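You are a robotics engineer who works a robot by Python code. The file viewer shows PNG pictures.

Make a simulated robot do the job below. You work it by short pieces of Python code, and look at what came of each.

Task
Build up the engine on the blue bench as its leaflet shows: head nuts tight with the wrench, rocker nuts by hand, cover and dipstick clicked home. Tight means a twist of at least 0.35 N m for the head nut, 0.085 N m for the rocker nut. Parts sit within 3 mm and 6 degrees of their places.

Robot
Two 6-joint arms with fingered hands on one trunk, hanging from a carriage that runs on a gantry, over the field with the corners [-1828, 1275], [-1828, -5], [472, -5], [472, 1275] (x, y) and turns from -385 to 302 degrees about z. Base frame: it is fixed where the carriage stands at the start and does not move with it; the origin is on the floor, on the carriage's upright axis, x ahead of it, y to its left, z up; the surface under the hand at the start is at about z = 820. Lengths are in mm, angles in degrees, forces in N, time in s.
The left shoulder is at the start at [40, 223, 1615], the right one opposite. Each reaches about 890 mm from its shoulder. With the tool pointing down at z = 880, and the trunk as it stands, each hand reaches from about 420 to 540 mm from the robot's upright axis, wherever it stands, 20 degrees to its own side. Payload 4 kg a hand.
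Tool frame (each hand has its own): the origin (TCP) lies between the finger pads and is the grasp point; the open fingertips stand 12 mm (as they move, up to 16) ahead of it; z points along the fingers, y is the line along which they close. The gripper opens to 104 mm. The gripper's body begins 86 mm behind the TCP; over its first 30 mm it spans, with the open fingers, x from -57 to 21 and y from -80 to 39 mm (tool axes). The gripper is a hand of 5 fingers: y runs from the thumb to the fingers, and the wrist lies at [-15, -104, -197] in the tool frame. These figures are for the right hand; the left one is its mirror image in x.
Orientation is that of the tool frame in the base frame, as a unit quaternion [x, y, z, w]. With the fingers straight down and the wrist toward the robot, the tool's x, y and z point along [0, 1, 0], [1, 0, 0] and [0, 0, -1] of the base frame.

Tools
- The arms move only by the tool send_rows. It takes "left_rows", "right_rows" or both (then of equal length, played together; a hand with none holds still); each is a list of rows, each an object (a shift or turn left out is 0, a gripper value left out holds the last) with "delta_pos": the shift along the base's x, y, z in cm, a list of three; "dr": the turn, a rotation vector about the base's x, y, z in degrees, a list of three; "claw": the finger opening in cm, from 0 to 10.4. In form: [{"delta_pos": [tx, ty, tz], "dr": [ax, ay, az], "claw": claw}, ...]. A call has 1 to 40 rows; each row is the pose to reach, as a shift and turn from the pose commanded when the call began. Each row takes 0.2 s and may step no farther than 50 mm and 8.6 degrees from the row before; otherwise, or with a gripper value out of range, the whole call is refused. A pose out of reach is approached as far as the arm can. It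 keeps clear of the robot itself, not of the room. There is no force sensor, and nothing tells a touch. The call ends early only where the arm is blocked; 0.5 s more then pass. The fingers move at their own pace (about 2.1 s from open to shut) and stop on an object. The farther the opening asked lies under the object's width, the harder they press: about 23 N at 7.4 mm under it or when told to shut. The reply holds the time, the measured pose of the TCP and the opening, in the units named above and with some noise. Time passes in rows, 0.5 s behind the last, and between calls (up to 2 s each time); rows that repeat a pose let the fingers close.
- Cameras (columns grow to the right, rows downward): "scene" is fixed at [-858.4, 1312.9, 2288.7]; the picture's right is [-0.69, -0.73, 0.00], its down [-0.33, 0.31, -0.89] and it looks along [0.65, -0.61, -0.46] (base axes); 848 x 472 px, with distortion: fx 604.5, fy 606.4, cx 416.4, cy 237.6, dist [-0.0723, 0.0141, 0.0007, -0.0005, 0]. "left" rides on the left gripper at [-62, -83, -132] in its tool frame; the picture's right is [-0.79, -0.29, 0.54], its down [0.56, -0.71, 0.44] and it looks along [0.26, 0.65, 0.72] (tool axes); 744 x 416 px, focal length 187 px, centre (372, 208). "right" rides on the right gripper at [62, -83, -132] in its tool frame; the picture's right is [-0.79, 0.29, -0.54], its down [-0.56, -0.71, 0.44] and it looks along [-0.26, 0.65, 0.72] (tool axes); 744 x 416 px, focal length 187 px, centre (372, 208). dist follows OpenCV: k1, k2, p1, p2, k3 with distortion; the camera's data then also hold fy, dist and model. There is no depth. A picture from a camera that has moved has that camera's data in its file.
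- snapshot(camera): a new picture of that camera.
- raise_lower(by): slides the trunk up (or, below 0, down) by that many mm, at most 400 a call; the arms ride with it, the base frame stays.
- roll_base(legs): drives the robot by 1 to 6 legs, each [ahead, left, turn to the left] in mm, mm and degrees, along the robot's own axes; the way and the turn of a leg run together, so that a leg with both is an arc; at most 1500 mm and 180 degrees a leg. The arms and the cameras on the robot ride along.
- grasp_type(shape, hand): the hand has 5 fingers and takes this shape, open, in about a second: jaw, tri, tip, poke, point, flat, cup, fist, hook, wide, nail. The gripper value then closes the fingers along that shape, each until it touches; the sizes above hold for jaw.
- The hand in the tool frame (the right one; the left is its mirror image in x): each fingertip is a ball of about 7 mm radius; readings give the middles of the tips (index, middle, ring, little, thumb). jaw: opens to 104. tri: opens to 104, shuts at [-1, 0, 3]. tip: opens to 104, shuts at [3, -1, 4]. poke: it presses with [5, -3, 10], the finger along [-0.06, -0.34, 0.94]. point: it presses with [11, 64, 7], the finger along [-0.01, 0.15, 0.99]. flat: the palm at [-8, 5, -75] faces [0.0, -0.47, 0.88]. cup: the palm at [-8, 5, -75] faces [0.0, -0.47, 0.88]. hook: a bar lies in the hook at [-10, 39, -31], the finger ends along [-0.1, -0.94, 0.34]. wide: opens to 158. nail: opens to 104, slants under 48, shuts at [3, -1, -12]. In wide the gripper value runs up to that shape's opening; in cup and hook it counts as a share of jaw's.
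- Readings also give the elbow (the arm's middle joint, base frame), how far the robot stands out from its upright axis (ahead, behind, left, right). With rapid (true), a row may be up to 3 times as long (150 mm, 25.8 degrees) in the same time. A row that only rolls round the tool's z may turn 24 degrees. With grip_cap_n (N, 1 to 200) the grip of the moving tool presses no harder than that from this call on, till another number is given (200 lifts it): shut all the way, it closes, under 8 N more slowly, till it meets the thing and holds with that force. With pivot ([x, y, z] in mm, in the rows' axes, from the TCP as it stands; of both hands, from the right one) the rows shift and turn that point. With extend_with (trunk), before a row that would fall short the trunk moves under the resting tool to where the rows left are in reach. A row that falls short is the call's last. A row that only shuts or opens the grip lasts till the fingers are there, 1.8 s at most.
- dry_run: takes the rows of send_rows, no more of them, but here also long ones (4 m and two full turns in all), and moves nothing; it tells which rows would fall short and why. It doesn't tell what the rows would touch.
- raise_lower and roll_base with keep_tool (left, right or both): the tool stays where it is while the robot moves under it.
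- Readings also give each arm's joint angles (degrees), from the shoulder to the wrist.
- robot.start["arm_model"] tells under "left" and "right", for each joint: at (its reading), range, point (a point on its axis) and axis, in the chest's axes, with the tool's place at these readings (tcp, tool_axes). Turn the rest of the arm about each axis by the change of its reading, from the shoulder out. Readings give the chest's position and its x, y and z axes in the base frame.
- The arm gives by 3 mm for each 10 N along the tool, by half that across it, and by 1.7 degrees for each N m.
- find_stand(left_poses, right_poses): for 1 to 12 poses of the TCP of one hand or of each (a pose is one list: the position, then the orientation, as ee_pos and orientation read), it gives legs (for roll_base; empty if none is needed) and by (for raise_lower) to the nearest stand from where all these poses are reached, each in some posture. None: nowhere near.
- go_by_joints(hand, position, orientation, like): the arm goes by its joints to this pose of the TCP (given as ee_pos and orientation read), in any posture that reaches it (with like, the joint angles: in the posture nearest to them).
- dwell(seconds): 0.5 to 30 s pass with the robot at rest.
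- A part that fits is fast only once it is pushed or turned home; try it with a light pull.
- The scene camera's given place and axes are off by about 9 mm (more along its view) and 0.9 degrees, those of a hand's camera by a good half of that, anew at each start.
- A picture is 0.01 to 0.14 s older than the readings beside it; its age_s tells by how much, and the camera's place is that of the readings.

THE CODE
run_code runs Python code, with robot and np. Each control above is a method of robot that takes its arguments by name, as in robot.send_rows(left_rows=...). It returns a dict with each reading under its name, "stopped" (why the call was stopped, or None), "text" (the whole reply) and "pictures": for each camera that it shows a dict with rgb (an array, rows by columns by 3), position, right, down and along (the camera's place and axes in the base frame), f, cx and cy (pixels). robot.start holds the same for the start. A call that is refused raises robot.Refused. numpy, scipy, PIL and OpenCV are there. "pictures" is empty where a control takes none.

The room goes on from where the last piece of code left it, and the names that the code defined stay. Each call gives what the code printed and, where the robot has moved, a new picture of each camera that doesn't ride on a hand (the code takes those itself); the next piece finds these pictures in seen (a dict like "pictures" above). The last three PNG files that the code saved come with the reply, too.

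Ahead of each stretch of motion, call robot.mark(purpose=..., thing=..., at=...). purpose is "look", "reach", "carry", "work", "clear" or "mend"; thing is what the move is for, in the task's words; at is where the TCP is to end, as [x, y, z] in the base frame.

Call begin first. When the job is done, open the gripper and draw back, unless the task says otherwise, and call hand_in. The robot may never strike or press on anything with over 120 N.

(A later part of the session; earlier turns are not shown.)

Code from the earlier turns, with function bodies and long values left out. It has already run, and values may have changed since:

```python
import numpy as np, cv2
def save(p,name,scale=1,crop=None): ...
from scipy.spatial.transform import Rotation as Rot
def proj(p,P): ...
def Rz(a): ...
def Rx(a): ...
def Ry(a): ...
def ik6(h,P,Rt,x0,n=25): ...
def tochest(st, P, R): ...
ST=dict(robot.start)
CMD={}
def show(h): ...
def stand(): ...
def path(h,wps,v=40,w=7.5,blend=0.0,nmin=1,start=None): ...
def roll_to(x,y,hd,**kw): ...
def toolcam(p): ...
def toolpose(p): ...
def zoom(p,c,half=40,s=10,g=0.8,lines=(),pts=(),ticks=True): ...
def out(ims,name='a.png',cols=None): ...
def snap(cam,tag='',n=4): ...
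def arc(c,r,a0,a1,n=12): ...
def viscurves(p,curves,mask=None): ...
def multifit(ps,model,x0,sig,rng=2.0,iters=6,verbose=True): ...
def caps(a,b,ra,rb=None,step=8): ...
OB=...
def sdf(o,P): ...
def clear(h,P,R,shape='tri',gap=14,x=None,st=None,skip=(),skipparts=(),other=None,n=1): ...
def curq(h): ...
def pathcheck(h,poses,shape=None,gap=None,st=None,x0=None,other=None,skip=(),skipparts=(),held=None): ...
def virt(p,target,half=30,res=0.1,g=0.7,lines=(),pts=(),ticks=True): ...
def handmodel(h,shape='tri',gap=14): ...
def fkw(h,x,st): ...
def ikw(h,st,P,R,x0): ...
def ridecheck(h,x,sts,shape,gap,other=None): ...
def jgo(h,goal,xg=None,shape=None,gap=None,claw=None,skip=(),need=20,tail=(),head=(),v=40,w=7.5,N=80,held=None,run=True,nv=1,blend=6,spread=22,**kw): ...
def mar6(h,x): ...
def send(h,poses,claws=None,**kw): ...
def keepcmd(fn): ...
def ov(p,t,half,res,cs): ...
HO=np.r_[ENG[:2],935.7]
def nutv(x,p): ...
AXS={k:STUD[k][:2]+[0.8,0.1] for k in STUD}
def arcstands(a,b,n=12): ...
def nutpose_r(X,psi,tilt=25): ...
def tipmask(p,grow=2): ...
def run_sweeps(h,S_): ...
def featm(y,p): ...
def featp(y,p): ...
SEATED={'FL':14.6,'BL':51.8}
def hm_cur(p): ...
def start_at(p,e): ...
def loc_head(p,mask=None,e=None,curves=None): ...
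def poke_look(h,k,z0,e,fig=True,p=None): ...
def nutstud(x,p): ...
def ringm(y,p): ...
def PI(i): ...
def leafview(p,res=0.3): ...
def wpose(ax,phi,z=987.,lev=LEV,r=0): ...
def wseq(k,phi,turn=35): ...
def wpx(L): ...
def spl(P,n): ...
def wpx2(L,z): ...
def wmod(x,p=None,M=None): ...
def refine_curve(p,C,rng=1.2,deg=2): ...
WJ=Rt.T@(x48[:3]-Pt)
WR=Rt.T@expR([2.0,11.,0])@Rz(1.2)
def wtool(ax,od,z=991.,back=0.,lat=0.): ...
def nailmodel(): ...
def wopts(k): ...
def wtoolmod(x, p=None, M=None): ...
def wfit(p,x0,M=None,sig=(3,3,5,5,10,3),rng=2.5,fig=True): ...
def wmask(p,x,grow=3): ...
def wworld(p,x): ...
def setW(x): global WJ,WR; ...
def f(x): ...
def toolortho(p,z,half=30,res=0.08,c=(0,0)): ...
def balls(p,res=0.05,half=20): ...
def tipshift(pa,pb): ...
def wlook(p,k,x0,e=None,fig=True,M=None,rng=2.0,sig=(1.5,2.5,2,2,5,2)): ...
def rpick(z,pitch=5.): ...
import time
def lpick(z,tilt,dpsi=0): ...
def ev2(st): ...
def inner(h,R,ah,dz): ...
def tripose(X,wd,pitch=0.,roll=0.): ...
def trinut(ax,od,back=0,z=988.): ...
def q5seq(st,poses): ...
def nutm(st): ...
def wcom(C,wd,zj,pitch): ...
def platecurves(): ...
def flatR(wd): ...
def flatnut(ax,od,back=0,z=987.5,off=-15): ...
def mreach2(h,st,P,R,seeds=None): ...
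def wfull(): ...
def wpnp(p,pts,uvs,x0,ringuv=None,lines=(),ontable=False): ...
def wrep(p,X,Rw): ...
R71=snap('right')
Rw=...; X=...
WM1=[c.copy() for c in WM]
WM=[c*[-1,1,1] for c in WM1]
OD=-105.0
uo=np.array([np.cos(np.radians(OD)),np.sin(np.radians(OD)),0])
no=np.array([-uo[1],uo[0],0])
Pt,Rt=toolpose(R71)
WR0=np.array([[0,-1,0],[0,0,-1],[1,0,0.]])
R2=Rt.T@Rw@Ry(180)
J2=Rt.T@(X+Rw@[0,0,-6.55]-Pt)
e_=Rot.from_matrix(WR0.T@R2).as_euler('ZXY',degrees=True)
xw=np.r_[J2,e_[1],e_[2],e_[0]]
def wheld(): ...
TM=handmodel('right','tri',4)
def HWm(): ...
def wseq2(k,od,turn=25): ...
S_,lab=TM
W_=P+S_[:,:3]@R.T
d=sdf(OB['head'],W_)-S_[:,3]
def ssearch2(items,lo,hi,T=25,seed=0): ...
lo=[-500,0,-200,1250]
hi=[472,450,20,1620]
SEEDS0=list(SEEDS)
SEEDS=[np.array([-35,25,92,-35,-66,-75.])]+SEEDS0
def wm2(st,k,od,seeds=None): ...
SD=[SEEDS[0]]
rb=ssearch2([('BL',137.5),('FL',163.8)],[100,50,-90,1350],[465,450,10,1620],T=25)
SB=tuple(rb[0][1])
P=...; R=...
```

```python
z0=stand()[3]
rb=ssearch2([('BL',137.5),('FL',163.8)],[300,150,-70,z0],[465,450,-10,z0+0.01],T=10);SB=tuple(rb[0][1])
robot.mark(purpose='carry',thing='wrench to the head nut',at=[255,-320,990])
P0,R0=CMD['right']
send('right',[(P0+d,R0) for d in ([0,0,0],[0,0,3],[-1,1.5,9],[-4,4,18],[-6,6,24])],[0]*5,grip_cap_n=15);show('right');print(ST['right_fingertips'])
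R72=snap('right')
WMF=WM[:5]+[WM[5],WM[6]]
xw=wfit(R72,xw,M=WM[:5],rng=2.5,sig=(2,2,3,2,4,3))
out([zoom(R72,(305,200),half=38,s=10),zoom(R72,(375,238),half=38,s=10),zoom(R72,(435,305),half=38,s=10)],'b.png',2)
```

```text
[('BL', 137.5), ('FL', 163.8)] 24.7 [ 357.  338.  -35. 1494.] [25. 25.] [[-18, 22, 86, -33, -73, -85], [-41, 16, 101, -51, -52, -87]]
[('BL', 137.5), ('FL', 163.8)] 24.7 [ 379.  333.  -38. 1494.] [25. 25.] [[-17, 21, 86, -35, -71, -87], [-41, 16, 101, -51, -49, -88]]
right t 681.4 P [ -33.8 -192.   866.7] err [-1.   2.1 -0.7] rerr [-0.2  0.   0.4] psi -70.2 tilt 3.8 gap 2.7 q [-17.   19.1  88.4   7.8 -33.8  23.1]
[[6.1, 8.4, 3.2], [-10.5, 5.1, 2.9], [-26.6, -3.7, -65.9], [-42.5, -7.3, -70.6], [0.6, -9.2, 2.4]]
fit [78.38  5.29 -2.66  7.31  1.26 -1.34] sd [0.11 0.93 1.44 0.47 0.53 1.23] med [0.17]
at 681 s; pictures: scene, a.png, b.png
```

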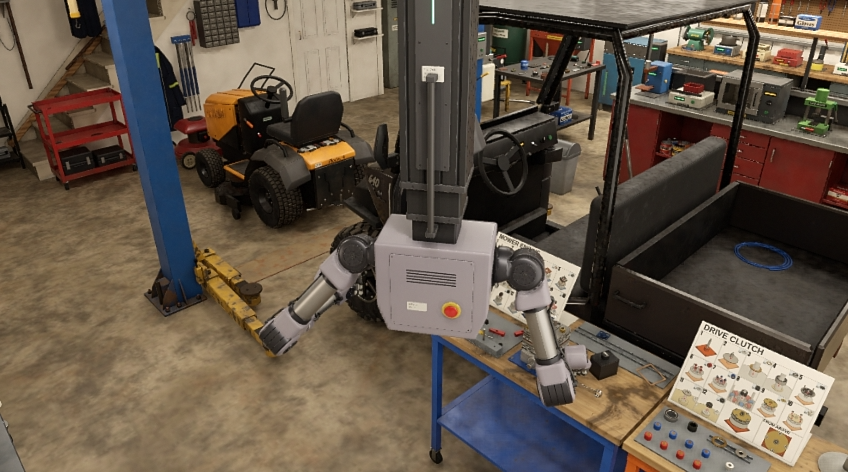

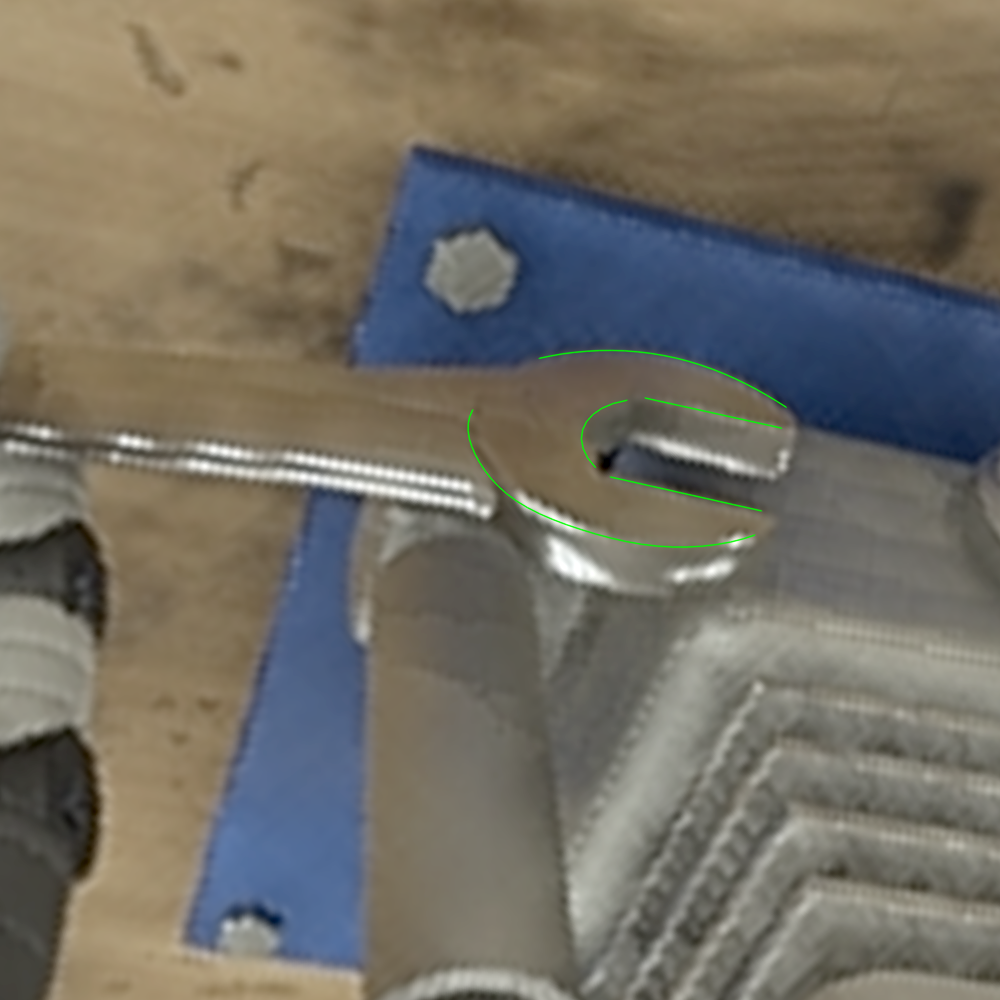

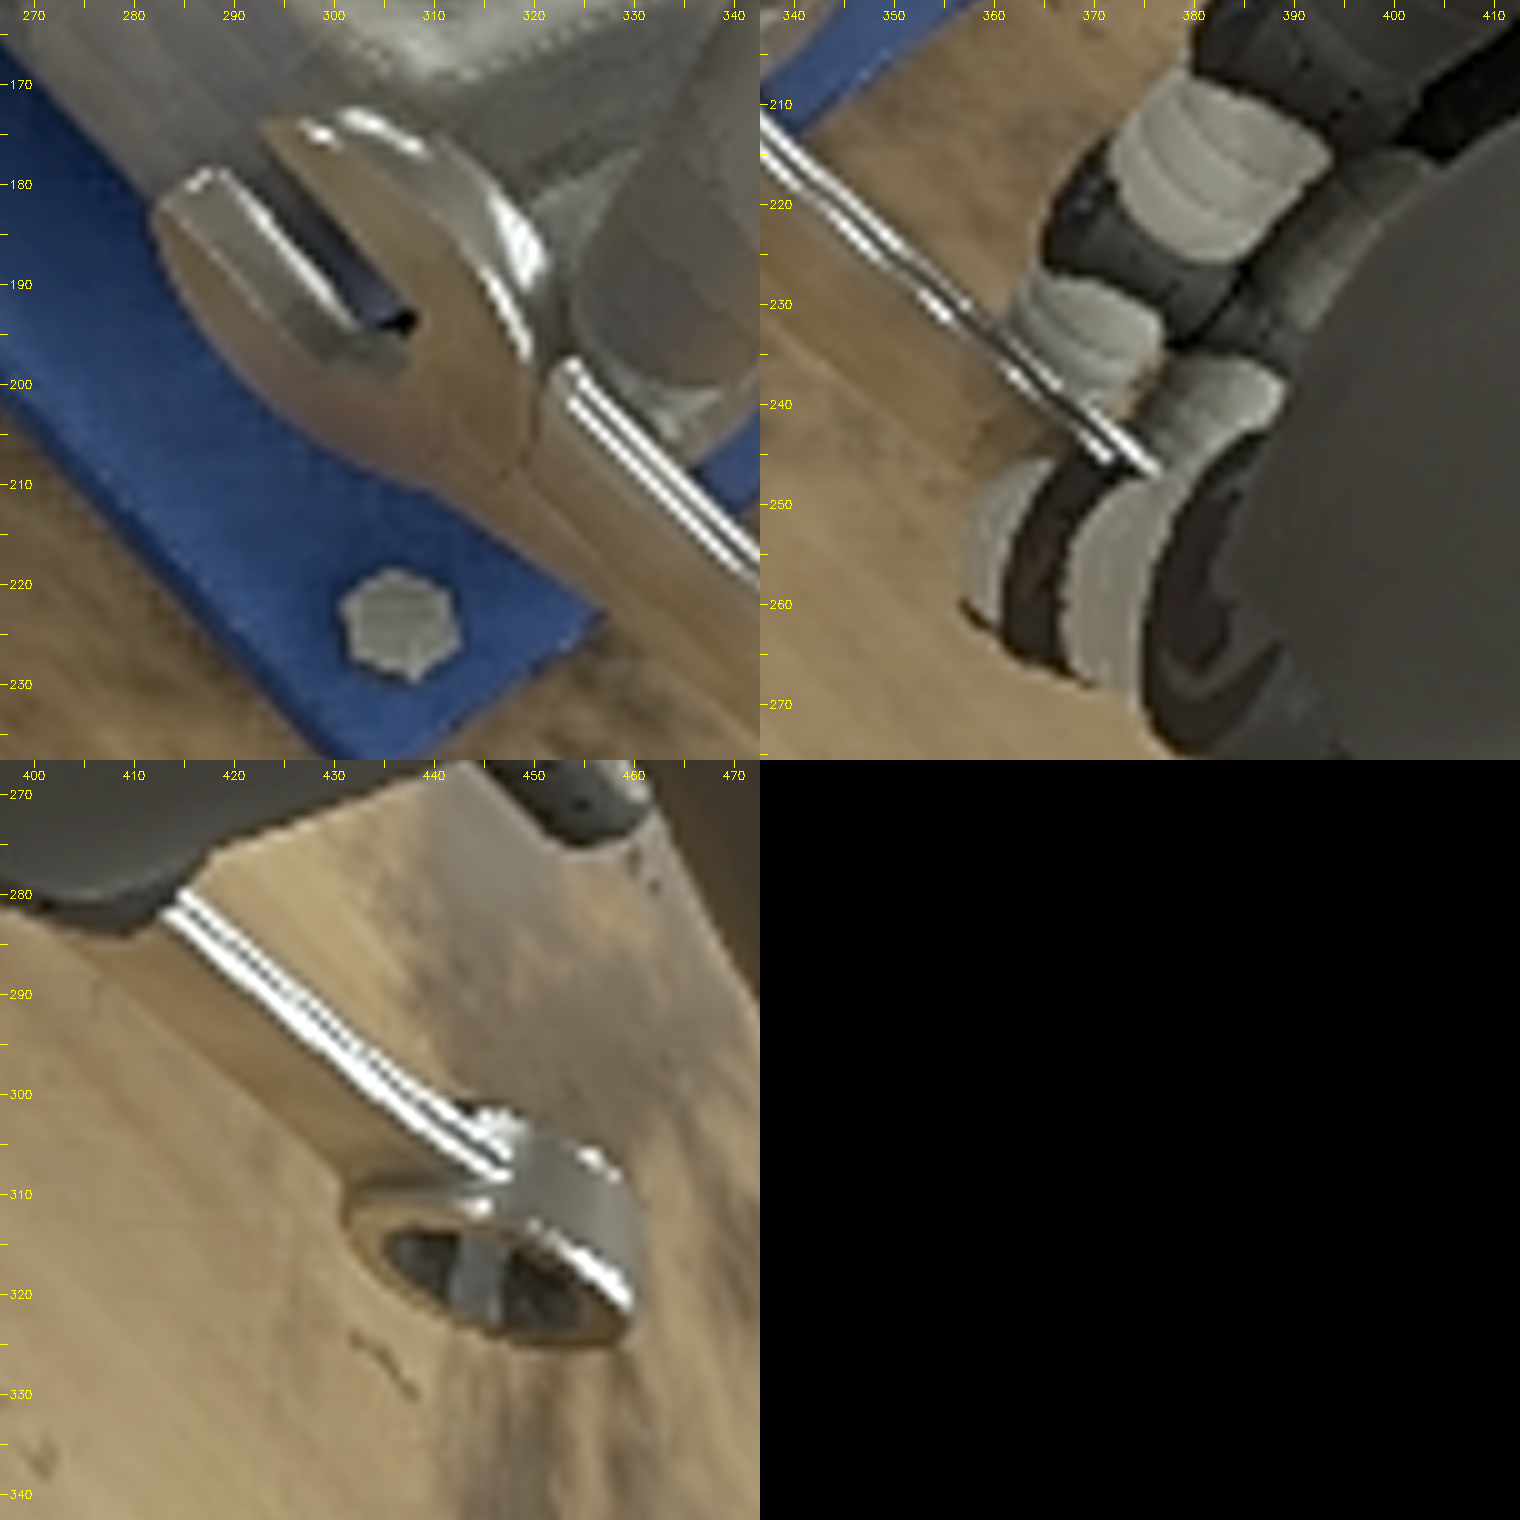

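```python
setW([78.4,5.3,-2.7,7.6,0.8,-1.4]);SB=(380.,332.,-38.,stand()[3])
pre=wtool(AXS['BL'],137.5,z=1105,back=45);m,xpre=mreach2('right',SB,*pre,SD);print(m,xpre.round())
goal=fkw('right',xpre,stand());print(goal[0])
sts=arcstands(stand(),SB)
hm_=HWm();print(min(clear('right',*fkw('right',xpre,s_),hm_,x=xpre,st=s_) for s_ in arcstands(stand(),SB,40)),ridecheck('left',curq('left'),sts,'tip',20))
print(np.array([fkw('right',xpre,s_)[0] for s_ in sts]).round(0)[::3])
P0,R0=CMD['right']
ps=jgo('right',goal,xg=xpre,shape=TM,gap=4,held=wheld(),head=[(P0+[-30,5,35],R0)],need=25,v=35,w=7,blend=10,run=False)
print(np.array([np.r_[P,(R@WR)[:,2]] for P,R in ps]).round(1))
```

```text
26.935604431829773 [-13.  27. 102. -28. -88. -98.]
[-214.3 -259.  1099.9]
(11.1, 'rstudR', 'palm') (398.8, 'table', 'indextip')
[[-214. -259. 1100.]
 [ -86. -295. 1100.]
 [  45. -321. 1100.]
 [ 178. -337. 1100.]]
plan (3.0, (28.0, 'block', 'held'), 0) {'margin': 26.9, 'clear': (10.4, 'block', 'held', 0), 'jump': 6, 'n': 24, 'x': array([-13.2,  27. , 102.2, -27.8, -88.1, -98. ])}
[[ -43.9 -192.3  880.3   -0.2    1.    -0. ]
 [ -64.  -188.3  901.7   -0.2    1.    -0. ]
 [ -69.2 -186.1  900.9   -0.3    1.     0. ]
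 [ -75.8 -184.9  902.1   -0.3    0.9    0.1]
 [ -83.4 -184.5  905.1   -0.4    0.9    0.1]
 [ -91.9 -185.1  909.6   -0.4    0.9    0.2]
 [-100.9 -186.4  915.4   -0.5    0.9    0.2]
 [-110.3 -188.4  922.3   -0.5    0.8    0.3]
 [-119.8 -191.   930.2   -0.6    0.8    0.3]
 [-129.3 -194.2  939.1   -0.6    0.7    0.4]
 [-138.8 -197.9  948.8   -0.6    0.7    0.4]
 [-148.  -201.9  959.2   -0.6    0.6    0.5]
 [-156.8 -206.4  970.3   -0.6    0.6    0.6]
 [-165.2 -211.1  982.    -0.6    0.5    0.6]
 [-173.2 -216.1  994.2   -0.6    0.4    0.7]
 [-180.5 -221.3 1006.7   -0.5    0.4    0.8]
 [-187.3 -226.6 1019.6   -0.5    0.3    0.8]
 [-193.4 -232.  1032.7   -0.4    0.3    0.9]
 [-198.9 -237.4 1045.9   -0.3    0.2    0.9]
 [-203.7 -242.8 1059.2   -0.3    0.2    0.9]
 [-207.8 -248.1 1072.4   -0.2    0.1    1. ]
 [-211.2 -253.3 1085.6   -0.1    0.1    1. ]
 [-213.4 -257.2 1095.4   -0.     0.     1. ]
 [-214.3 -259.  1099.9   -0.    -0.     1. ]]
at 681 s; pictures: none, as the robot has not moved
```

```python
pre=wtool(AXS['BL'],137.5,z=1130,back=45);m,xpre=mreach2('right',SB,*pre,SD);goal=fkw('right',xpre,stand())
print(m,min(clear('right',*fkw('right',xpre,s_),hm_,x=xpre,st=s_) for s_ in arcstands(stand(),SB,40)))
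ps=jgo('right',goal,xg=xpre,shape=TM,gap=4,held=wheld(),head=[(P0+[-30,5,35],R0)],need=25,v=35,w=7,blend=10,run=False)
send('right',ps,[0]*len(ps));show('right');print(ST['right_fingertips'])
R73=snap('right');xw=wfit(R73,[78.4,5.3,-2.7,7.6,0.8,-1.4],M=WM[:5],rng=2.5,sig=(2,2,3,2,4,3))
save(R73,'b.png',2)
```

```text
22.9821669715042 (36.1, 'rstudR', 'palm')
plan (3.0, (28.0, 'block', 'held'), 0) {'margin': 23.0, 'clear': (10.4, 'block', 'held', 0), 'jump': 6, 'n': 24, 'x': array([-13.4,  29.3, 106.4, -25.5, -92. , -99.2])}
right t 686.6 P [-215.  -257.9 1124.2] err [-0.7  1.1 -0.7] rerr [ 0.4  0.1 -0.3] psi 54.5 tilt 90.4 gap 2.7 q [-13.6  29.4 106.8 -25.3 -92.5 -99.3]
[[5.8, 6.8, 2.2], [-10.8, 4.7, 3.9], [-26.6, -3.7, -65.9], [-42.5, -7.3, -70.6], [0.6, -9.2, 2.4]]
fit [78.91  3.39 -3.43  7.33 -0.04  1.48] sd [0.08 0.73 1.13 0.41 0.47 1.33] med [0.12]
at 687 s; pictures: scene, a.png, b.png
```

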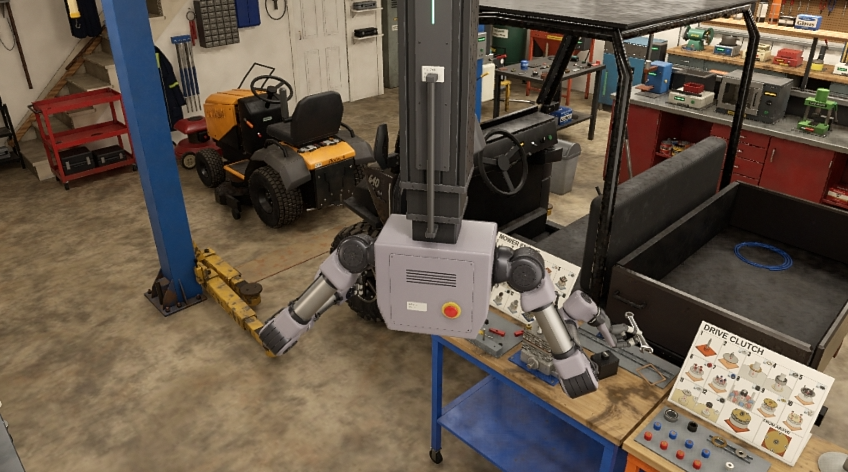

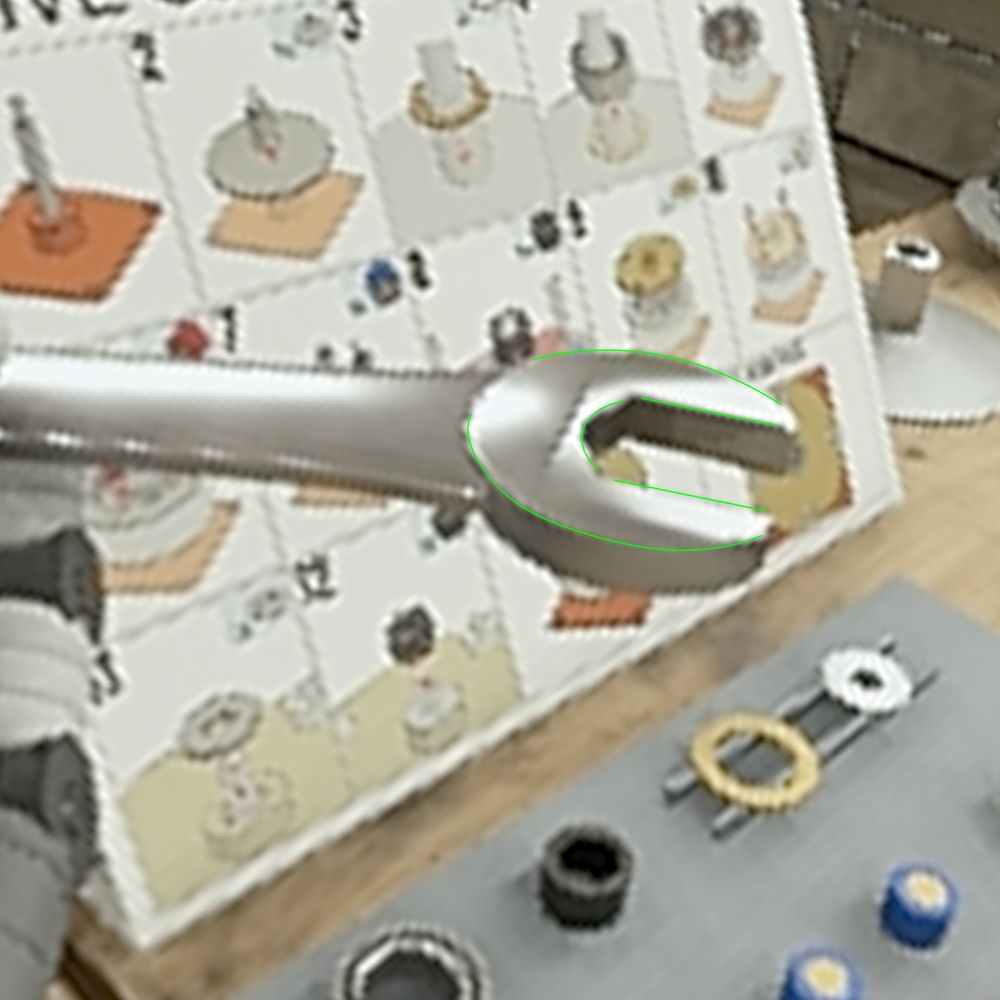

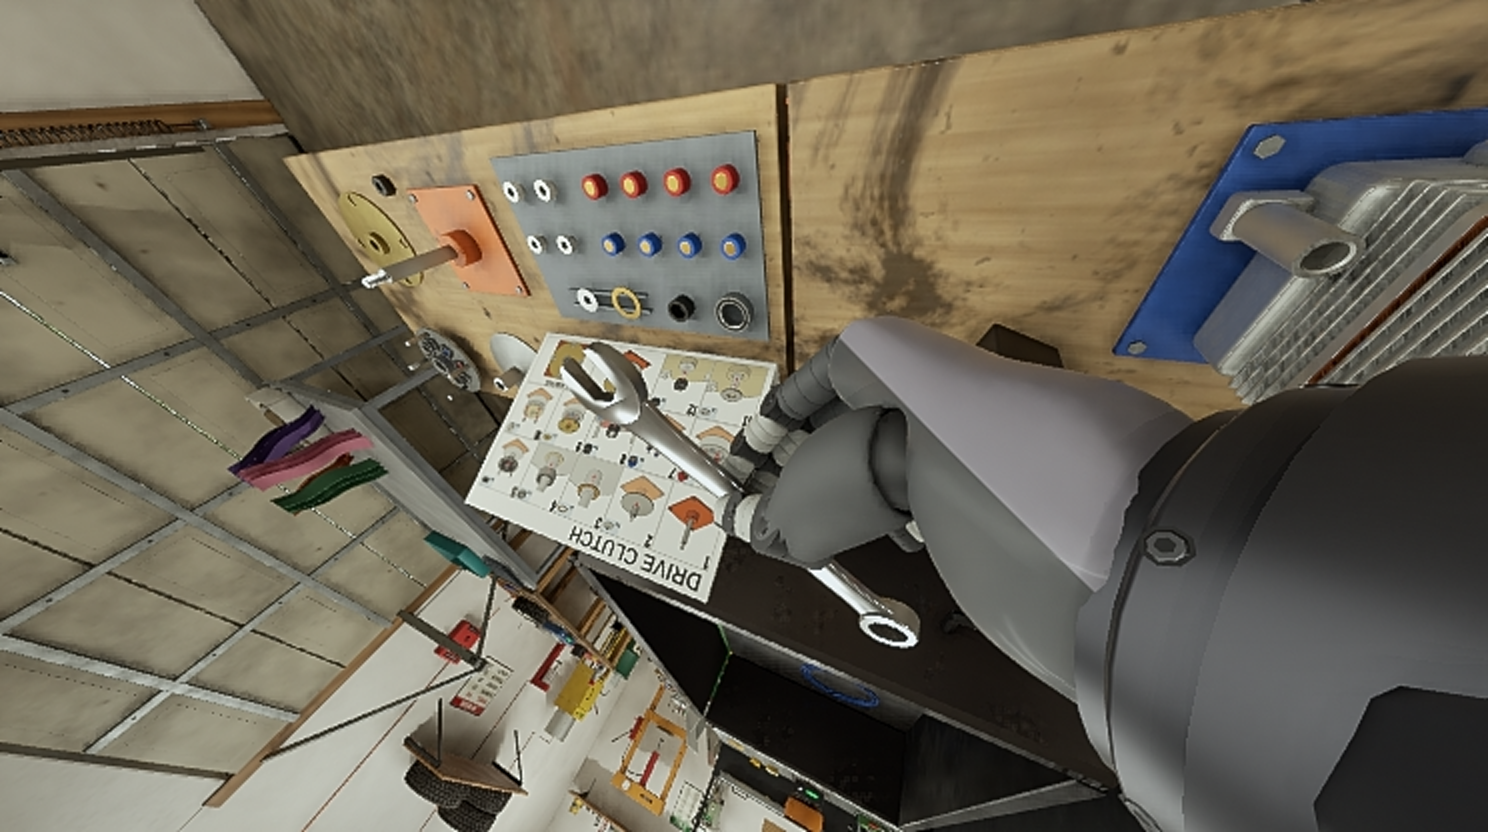

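```python
setW([78.8,4.6,-2.4,7.4,0.3,0.0])
keepcmd(lambda:roll_to(*SB[:3]));show('right')
ER=np.array([-0.5,0.8,-0.5])
g1=wtool(AXS['BL'],137.5,z=1015,back=42);g2=wtool(AXS['BL'],137.5,z=995,back=27)
ps=path('right',[(g1[0]-ER,g1[1]),(g2[0]-ER,g2[1])],v=28,w=6,blend=8);print(pathcheck('right',ps,TM,held=wheld()))
robot.mark(purpose='reach',thing='head nut with the wrench',at=[float(v) for v in g2[0]])
send('right',ps,[0]*len(ps));show('right');print(ST['right_fingertips'])
R74=snap('right');save(R74,'b.png',2)
xw=wfit(R74,[78.8,4.6,-2.4,7.4,0.3,0.0],M=WM[:5],rng=2,sig=(1,1,1.5,1,2,2))
```

```text
stand [ 379.5  331.9  -38.1 1492.7]
right t 688.9 P [ 265.3 -337.5 1124.6] err [-0.5  3.1  0.5] rerr [0.2 0.2 0.2] psi 71.9 tilt 90.5 gap 2.7 q [-13.8  29.5 106.9 -25.3 -92.2 -99.4]
{'margin': 24.8, 'clear': (7.4, 'head', 'held', 6), 'jump': 5, 'n': 7, 'x': array([-11.6,  19.8,  81.9, -36.2, -72.5, -87.9])}
right t 690.7 P [ 253.3 -328.   989.5] err [-0.7  2.9 -0.4] rerr [0.2 0.3 0.3] psi 70.6 tilt 90.3 gap 2.7 q [-12.   19.8  82.1 -36.3 -72.5 -88. ]
[[5.8, 6.8, 2.2], [-10.8, 4.7, 3.9], [-26.6, -3.7, -65.9], [-42.5, -7.3, -70.6], [0.6, -9.2, 2.4]]
fit [79.02  4.48 -1.63  6.74 -0.22 -2.97] sd [0.09 0.55 0.87 0.37 0.37 0.99] med [0.14]
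at 691 s; pictures: scene, b.png, a.png
```

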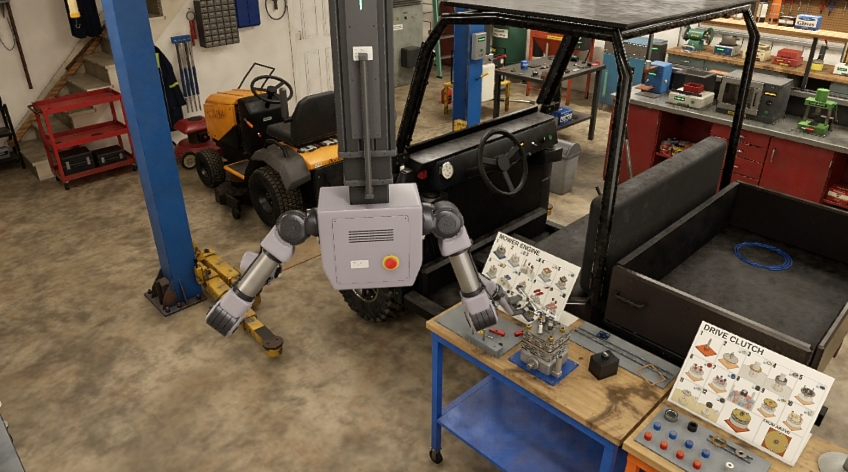

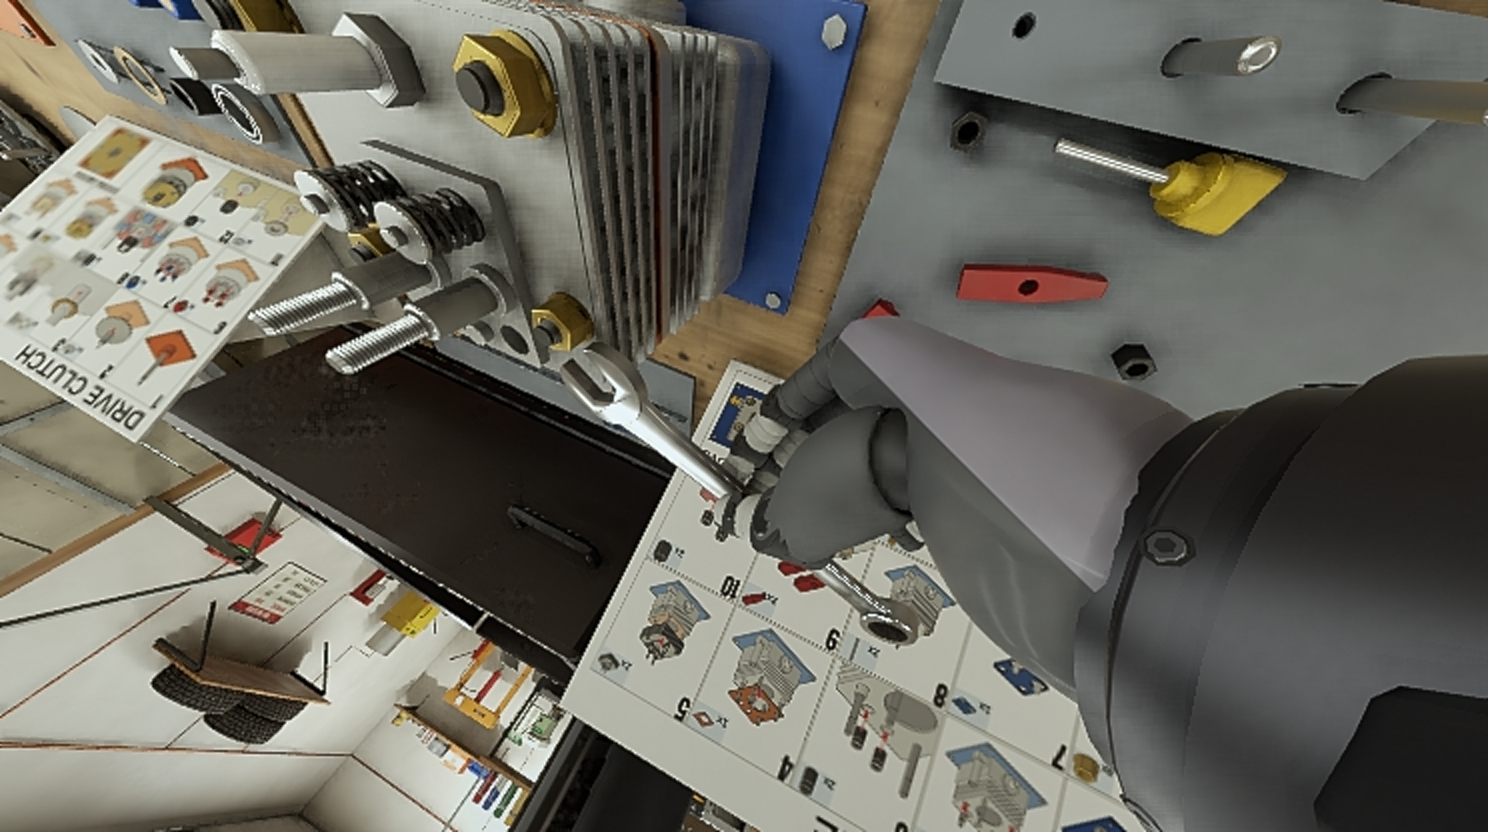

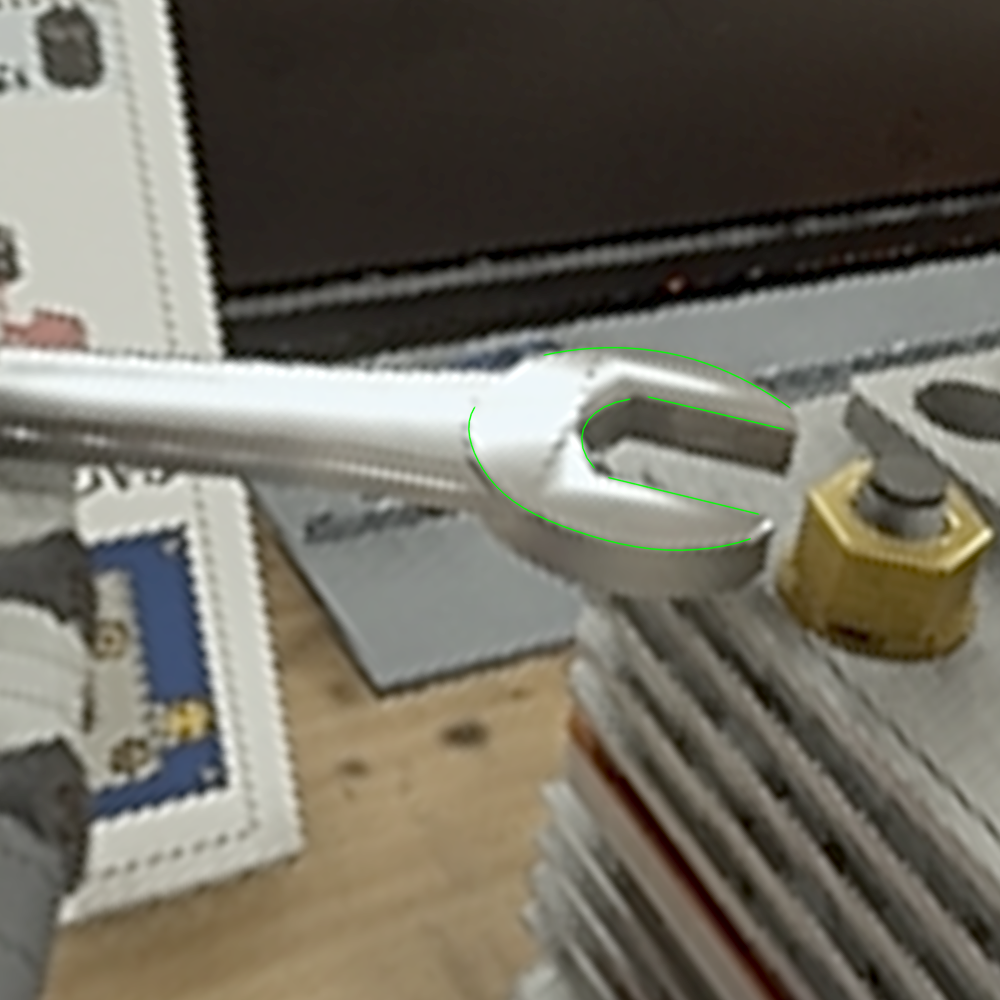

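```python
def wM3(th=6.3,L=185.,rz=1.6):
    low=[WM[0]+[0,0,-th],WM[4][12:]+[0,0,-th]]
    ring=[arc((2.9,L,rz),13.4,-20,200,22),arc((2.9,L,rz),9.3,0,360,24)]
    return WM[:5]+low+ring
def wfit2(ps,x0,sig=(1,1.5,2,1.5,2,2),rng=1.5,M=None,fig=True,free=False,pin=-1.6):
    qs=[]
    for p in ps: q=toolcam(p);q['mask']=None;qs.append(q)
    if free: f=lambda x,p_:wtoolmod(x,p_,wM3(*x[6:]));x0=np.r_[x0[:6],6.3,185,1.6];sig=np.r_[sig,0.5,0.7,0.4]
    else: f=lambda x,p_:wtoolmod(x,p_,M or WMM)
    x=multifit(qs,f,x0,sig,rng=rng,verbose=False);x=multifit(qs,f,x,sig,rng=1.0)
    R=WR0@Rz(x[5])@Rx(x[3])@Ry(x[4]);print('pinch point',x[:3]+R@[2.7,79,-3.15])
    if fig: out([zoom(qs[-1],(302,192),half=32,s=12,lines=[c for c,_ in f(x,None)]),zoom(qs[-1],(440,308),half=32,s=12,lines=[c for c,_ in f(x,None)])],'a.png')
    return x
WMM=wM3()
x=wfit2([R73,R74],[78.9,4.5,-2.2,7.3,0,-1.5],free=True,rng=2.2)
x=wfit2([R72],[78.5,5.3,-2.6,7.8,1,-1.5],free=True,rng=2.2,fig=False)
```

```text
fit [ 78.93   3.26  -3.59   7.15   0.39  -1.22   6.07 185.33   2.02] sd [0.06 0.37 0.57 0.13 0.24 0.2  0.08 0.59 0.36] med [0.19 0.17]
pinch point [ 0.2 -3.4  0.8]
fit [ 78.39   4.73  -3.48   7.91   1.9   -1.82   6.28 185.06   1.52] sd [0.1  0.51 0.78 0.19 0.33 0.27 0.11 0.65 0.38] med [0.19]
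pinch point [-0.2 -2.9  1.6]
at 691 s; pictures: a.png
```

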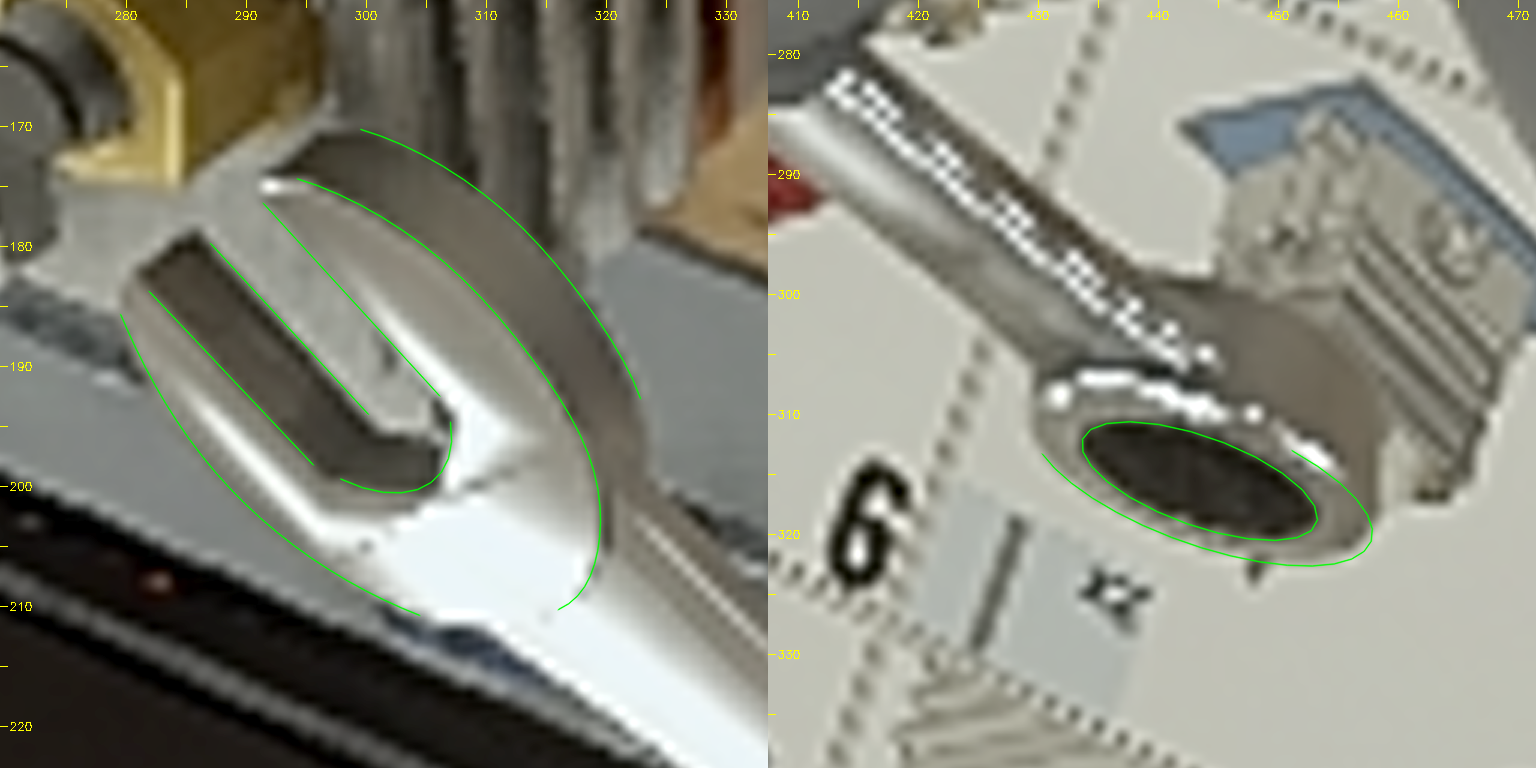

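```python
WMM=wM3(6.15,185.2,1.8)
x71=wfit2([R71],[78.5,5.3,-2.6,7.2,0,-1.5],rng=2.2,fig=False)
X,Rw=wworld(R71,x71);A=np.vstack(WM[3:5]);print('head low',min((A@Rw[2]).min(),((A-[0,0,6.15])@Rw[2]).min())+X[2],'ring low',(arc((2.9,185.2,-3),13.4,0,360,60)@Rw[2]).min()+X[2])
xw=wfit2([R73,R74],[78.9,4.5,-2.2,7.3,0,-1.5],rng=2.2,fig=False)
def wmask(p,x,grow=3):
    q=toolcam(p);R=WR0@Rz(x[5])@Rx(x[3])@Ry(x[4]);m=tipmask(p).copy()
    for pts in (np.vstack(WM[:5]),np.array([[11,200,0],[-5,200,0],[15,18,0],[-10,18,0.]])):
        A=np.vstack([pts,pts-[0,0,7]])@R.T+x[:3];hull=cv2.convexHull(proj(q,A).astype(np.int32))
        cv2.fillConvexPoly(m,hull,0);cv2.polylines(m,[hull],True,0,2*grow)
    return m
def wlook(p,k,x,e=None,fig=True,fit=True,a0=None):
    if fit: x=wfit2([p],x,sig=(0.7,0.7,0.7,0.7,1.2,1),rng=2,fig=False)
    Pt,Rt=loc_head(p,mask=wmask(p,x),e=ER if e is None else e);p['mask']=wmask(p,x,1)
    n=multifit([p],nutv,np.r_[AXS[k]-[0.3,0.1],991.8,SEATED[k] if a0 is None else a0],[0.3,0.3,0.2,6],rng=1.5)
    X,Rw=wworld(p,x);u=Rw@uo;od=np.degrees(np.arctan2(u[1],u[0]));d=np.r_[n[:2],X[2]]-X
    print('jaw z %.1f back %.1f lat %.2f od %.1f od-corner %.1f normal'%(X[2],d@u,-d@(Rw@no),od,(od-n[3]+0)%60-30),np.round(Rw[:,2]*57.3,1)[:2])
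    if fig:
        cs=[(c@Rw.T+X,0) for c in WMM[:7]]+nutv(n,p);t=np.r_[(n[:2]+X[:2])/2,988];out([ov(p,t,32,0.08,cs),virt(p,t,half=32,res=0.08)],'a.png')
    return x,n,Pt-p['cmd'][0]
xw,nx,e=wlook(R74,'BL',xw,e=[-0.7,2.5,-0.4],fit=False)
out([ov(R74,HO+[20,-5,55],75,0.15,viscurves(R74,hm_cur(R74),wmask(R74,xw)))],'b.png')
```

```text
fit [78.67  2.94 -4.28  7.05  2.16 -1.32] sd [0.11 0.43 0.63 0.13 0.28 0.21] med [0.19]
pinch point [-0.  -3.5  0.1]
head low 831.7535508220736 ring low 820.7651173471484
fit [78.9   3.46 -3.23  7.29  0.24 -1.08] sd [0.06 0.31 0.45 0.1  0.22 0.15] med [0.2  0.19]
pinch point [ 0.2 -3.4  0.9]
fit [-0.11  0.15 -0.02 -0.01  0.    0.06] sd [0.14 0.16 0.18 0.05 0.05 0.05] n 219 / 314 med 0.21
tool by camera [ 252.7 -325.6  988.9] minus reading [-0.6  2.4 -0.6] minus cmd [-1.3  5.2 -1. ]
fit [ 164.57 -273.36  991.94   48.48] sd [0.17 0.14 0.14 1.8 ] med [0.21]
jaw z 995.8 back 23.5 lat -3.52 od 136.8 od-corner -1.7 normal [ 0.3 -0. ]
at 691 s; pictures: a.png, b.png
```

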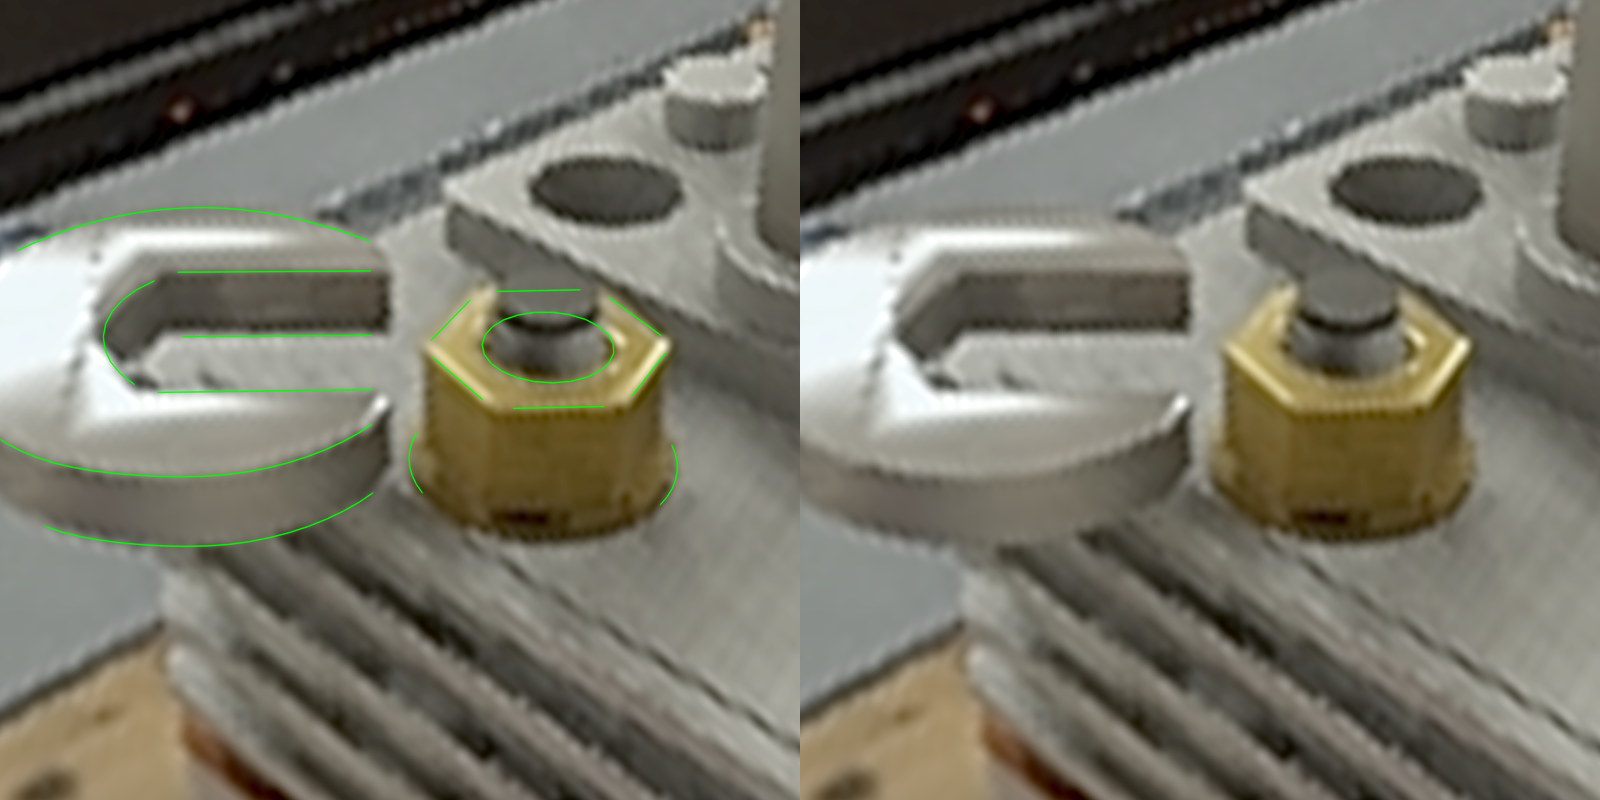

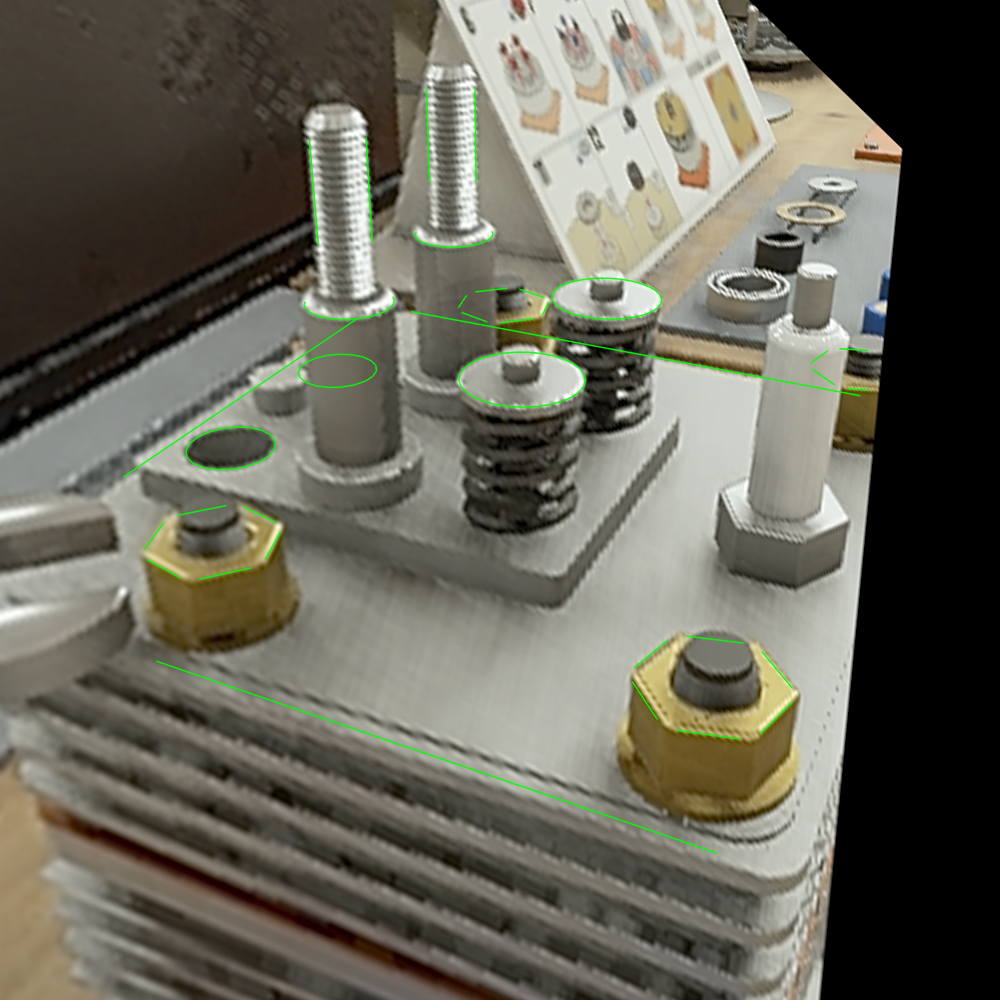

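```python
ER=e.copy();setW(xw);XW0=xw.copy();NX=nx[:2].copy()
g=wtool(NX,137.7,z=983.8,back=20.5,lat=-1.5);g=(g[0]-ER,g[1]);P0,R0=CMD['right'];print(g[0]-P0)
ps=path('right',[(g[0]+[0,0,7],g[1]),g],v=3,w=1,blend=1)
send('right',ps,[0]*len(ps));show('right');print(ST['right_fingertips'])
R75=snap('right');x75,nx,e=wlook(R75,'BL',XW0+[0.3,-2.5,0,-1.8,0,0]);print(x75-XW0)
```

```text
[ -2.8   1.9 -11.7]
right t 693.1 P [ 249.5 -325.2  978. ] err [-1.7  3.7 -0.3] rerr [0.3 0.4 0.1] psi 71.6 tilt 90.0 gap 0.7 q [-12.8  19.7  81.  -36.6 -70.2 -87.4]
[[6.3, 5.2, 2.7], [-10.3, 2.8, 3.1], [-26.6, -3.7, -65.9], [-42.5, -7.3, -70.6], [0.8, -3.8, 0.6]]
fit [80.54  1.4  -3.6   6.31  1.68 -1.66] sd [0.1  0.32 0.48 0.1  0.31 0.17] med [0.22]
pinch point [ 1.8 -4.1  1.3]
fit [-0.13  0.07 -0.04  0.06  0.04  0.06] sd [0.13 0.15 0.18 0.05 0.05 0.05] n 197 / 299 med 0.19
tool by camera [ 249.8 -323.9  978.2] minus reading [0.3 1.3 0.2] minus cmd [-1.4  5.  -0.1]
fit [ 164.43 -273.21  991.88   49.76] sd [0.18 0.15 0.14 2.09] med [0.29]
jaw z 987.6 back 19.5 lat -0.97 od 137.4 od-corner -2.3 normal [ 0.6 -1.9]
[ 1.6 -2.1 -0.4 -1.   1.4 -0.6]
at 693 s; pictures: scene, a.png
```

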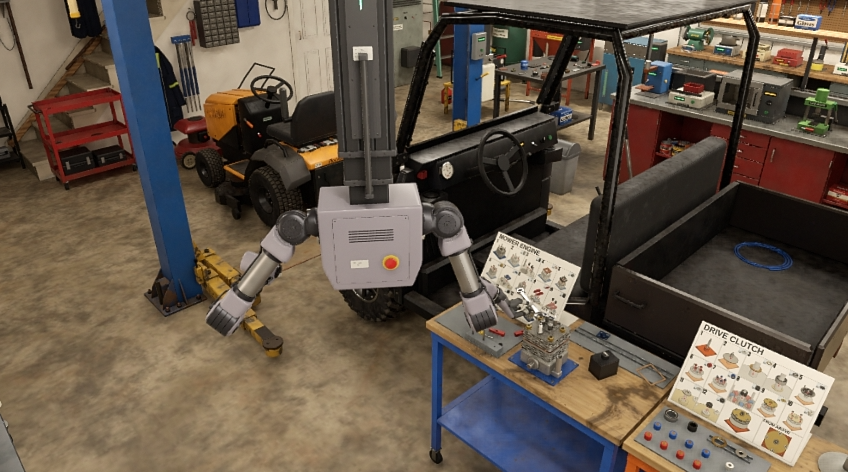

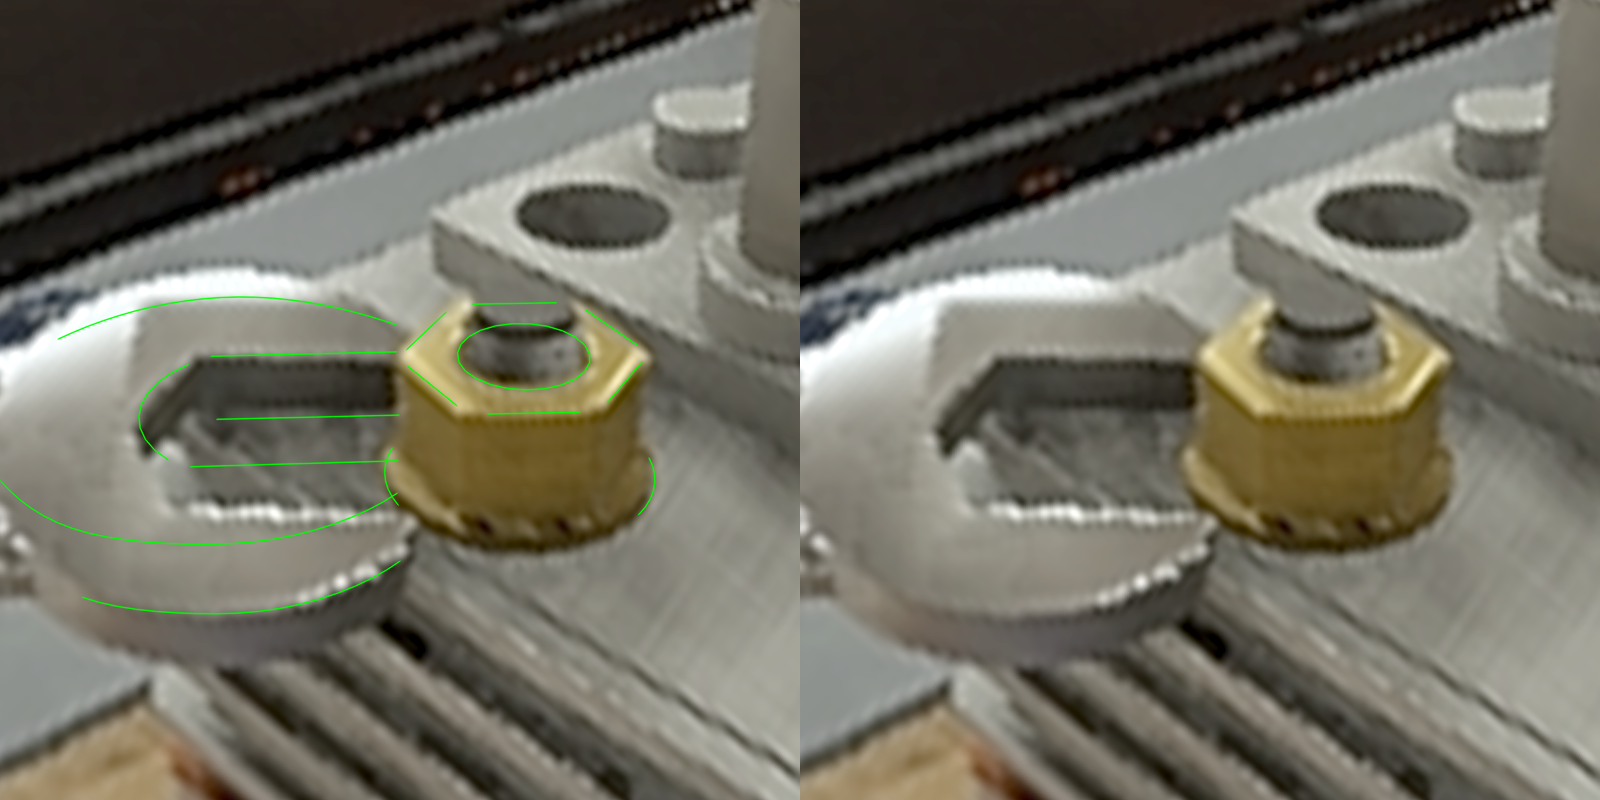

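```python
R76=snap('right');save(R76,'b.png',2)
out([zoom(R74,(375,238),half=38,s=10),zoom(R76,(375,238),half=38,s=10),zoom(R76,(305,190),half=38,s=10),zoom(R76,(440,305),half=38,s=10)],'a.png',2)
```

```text
at 693 s; pictures: b.png, a.png
```

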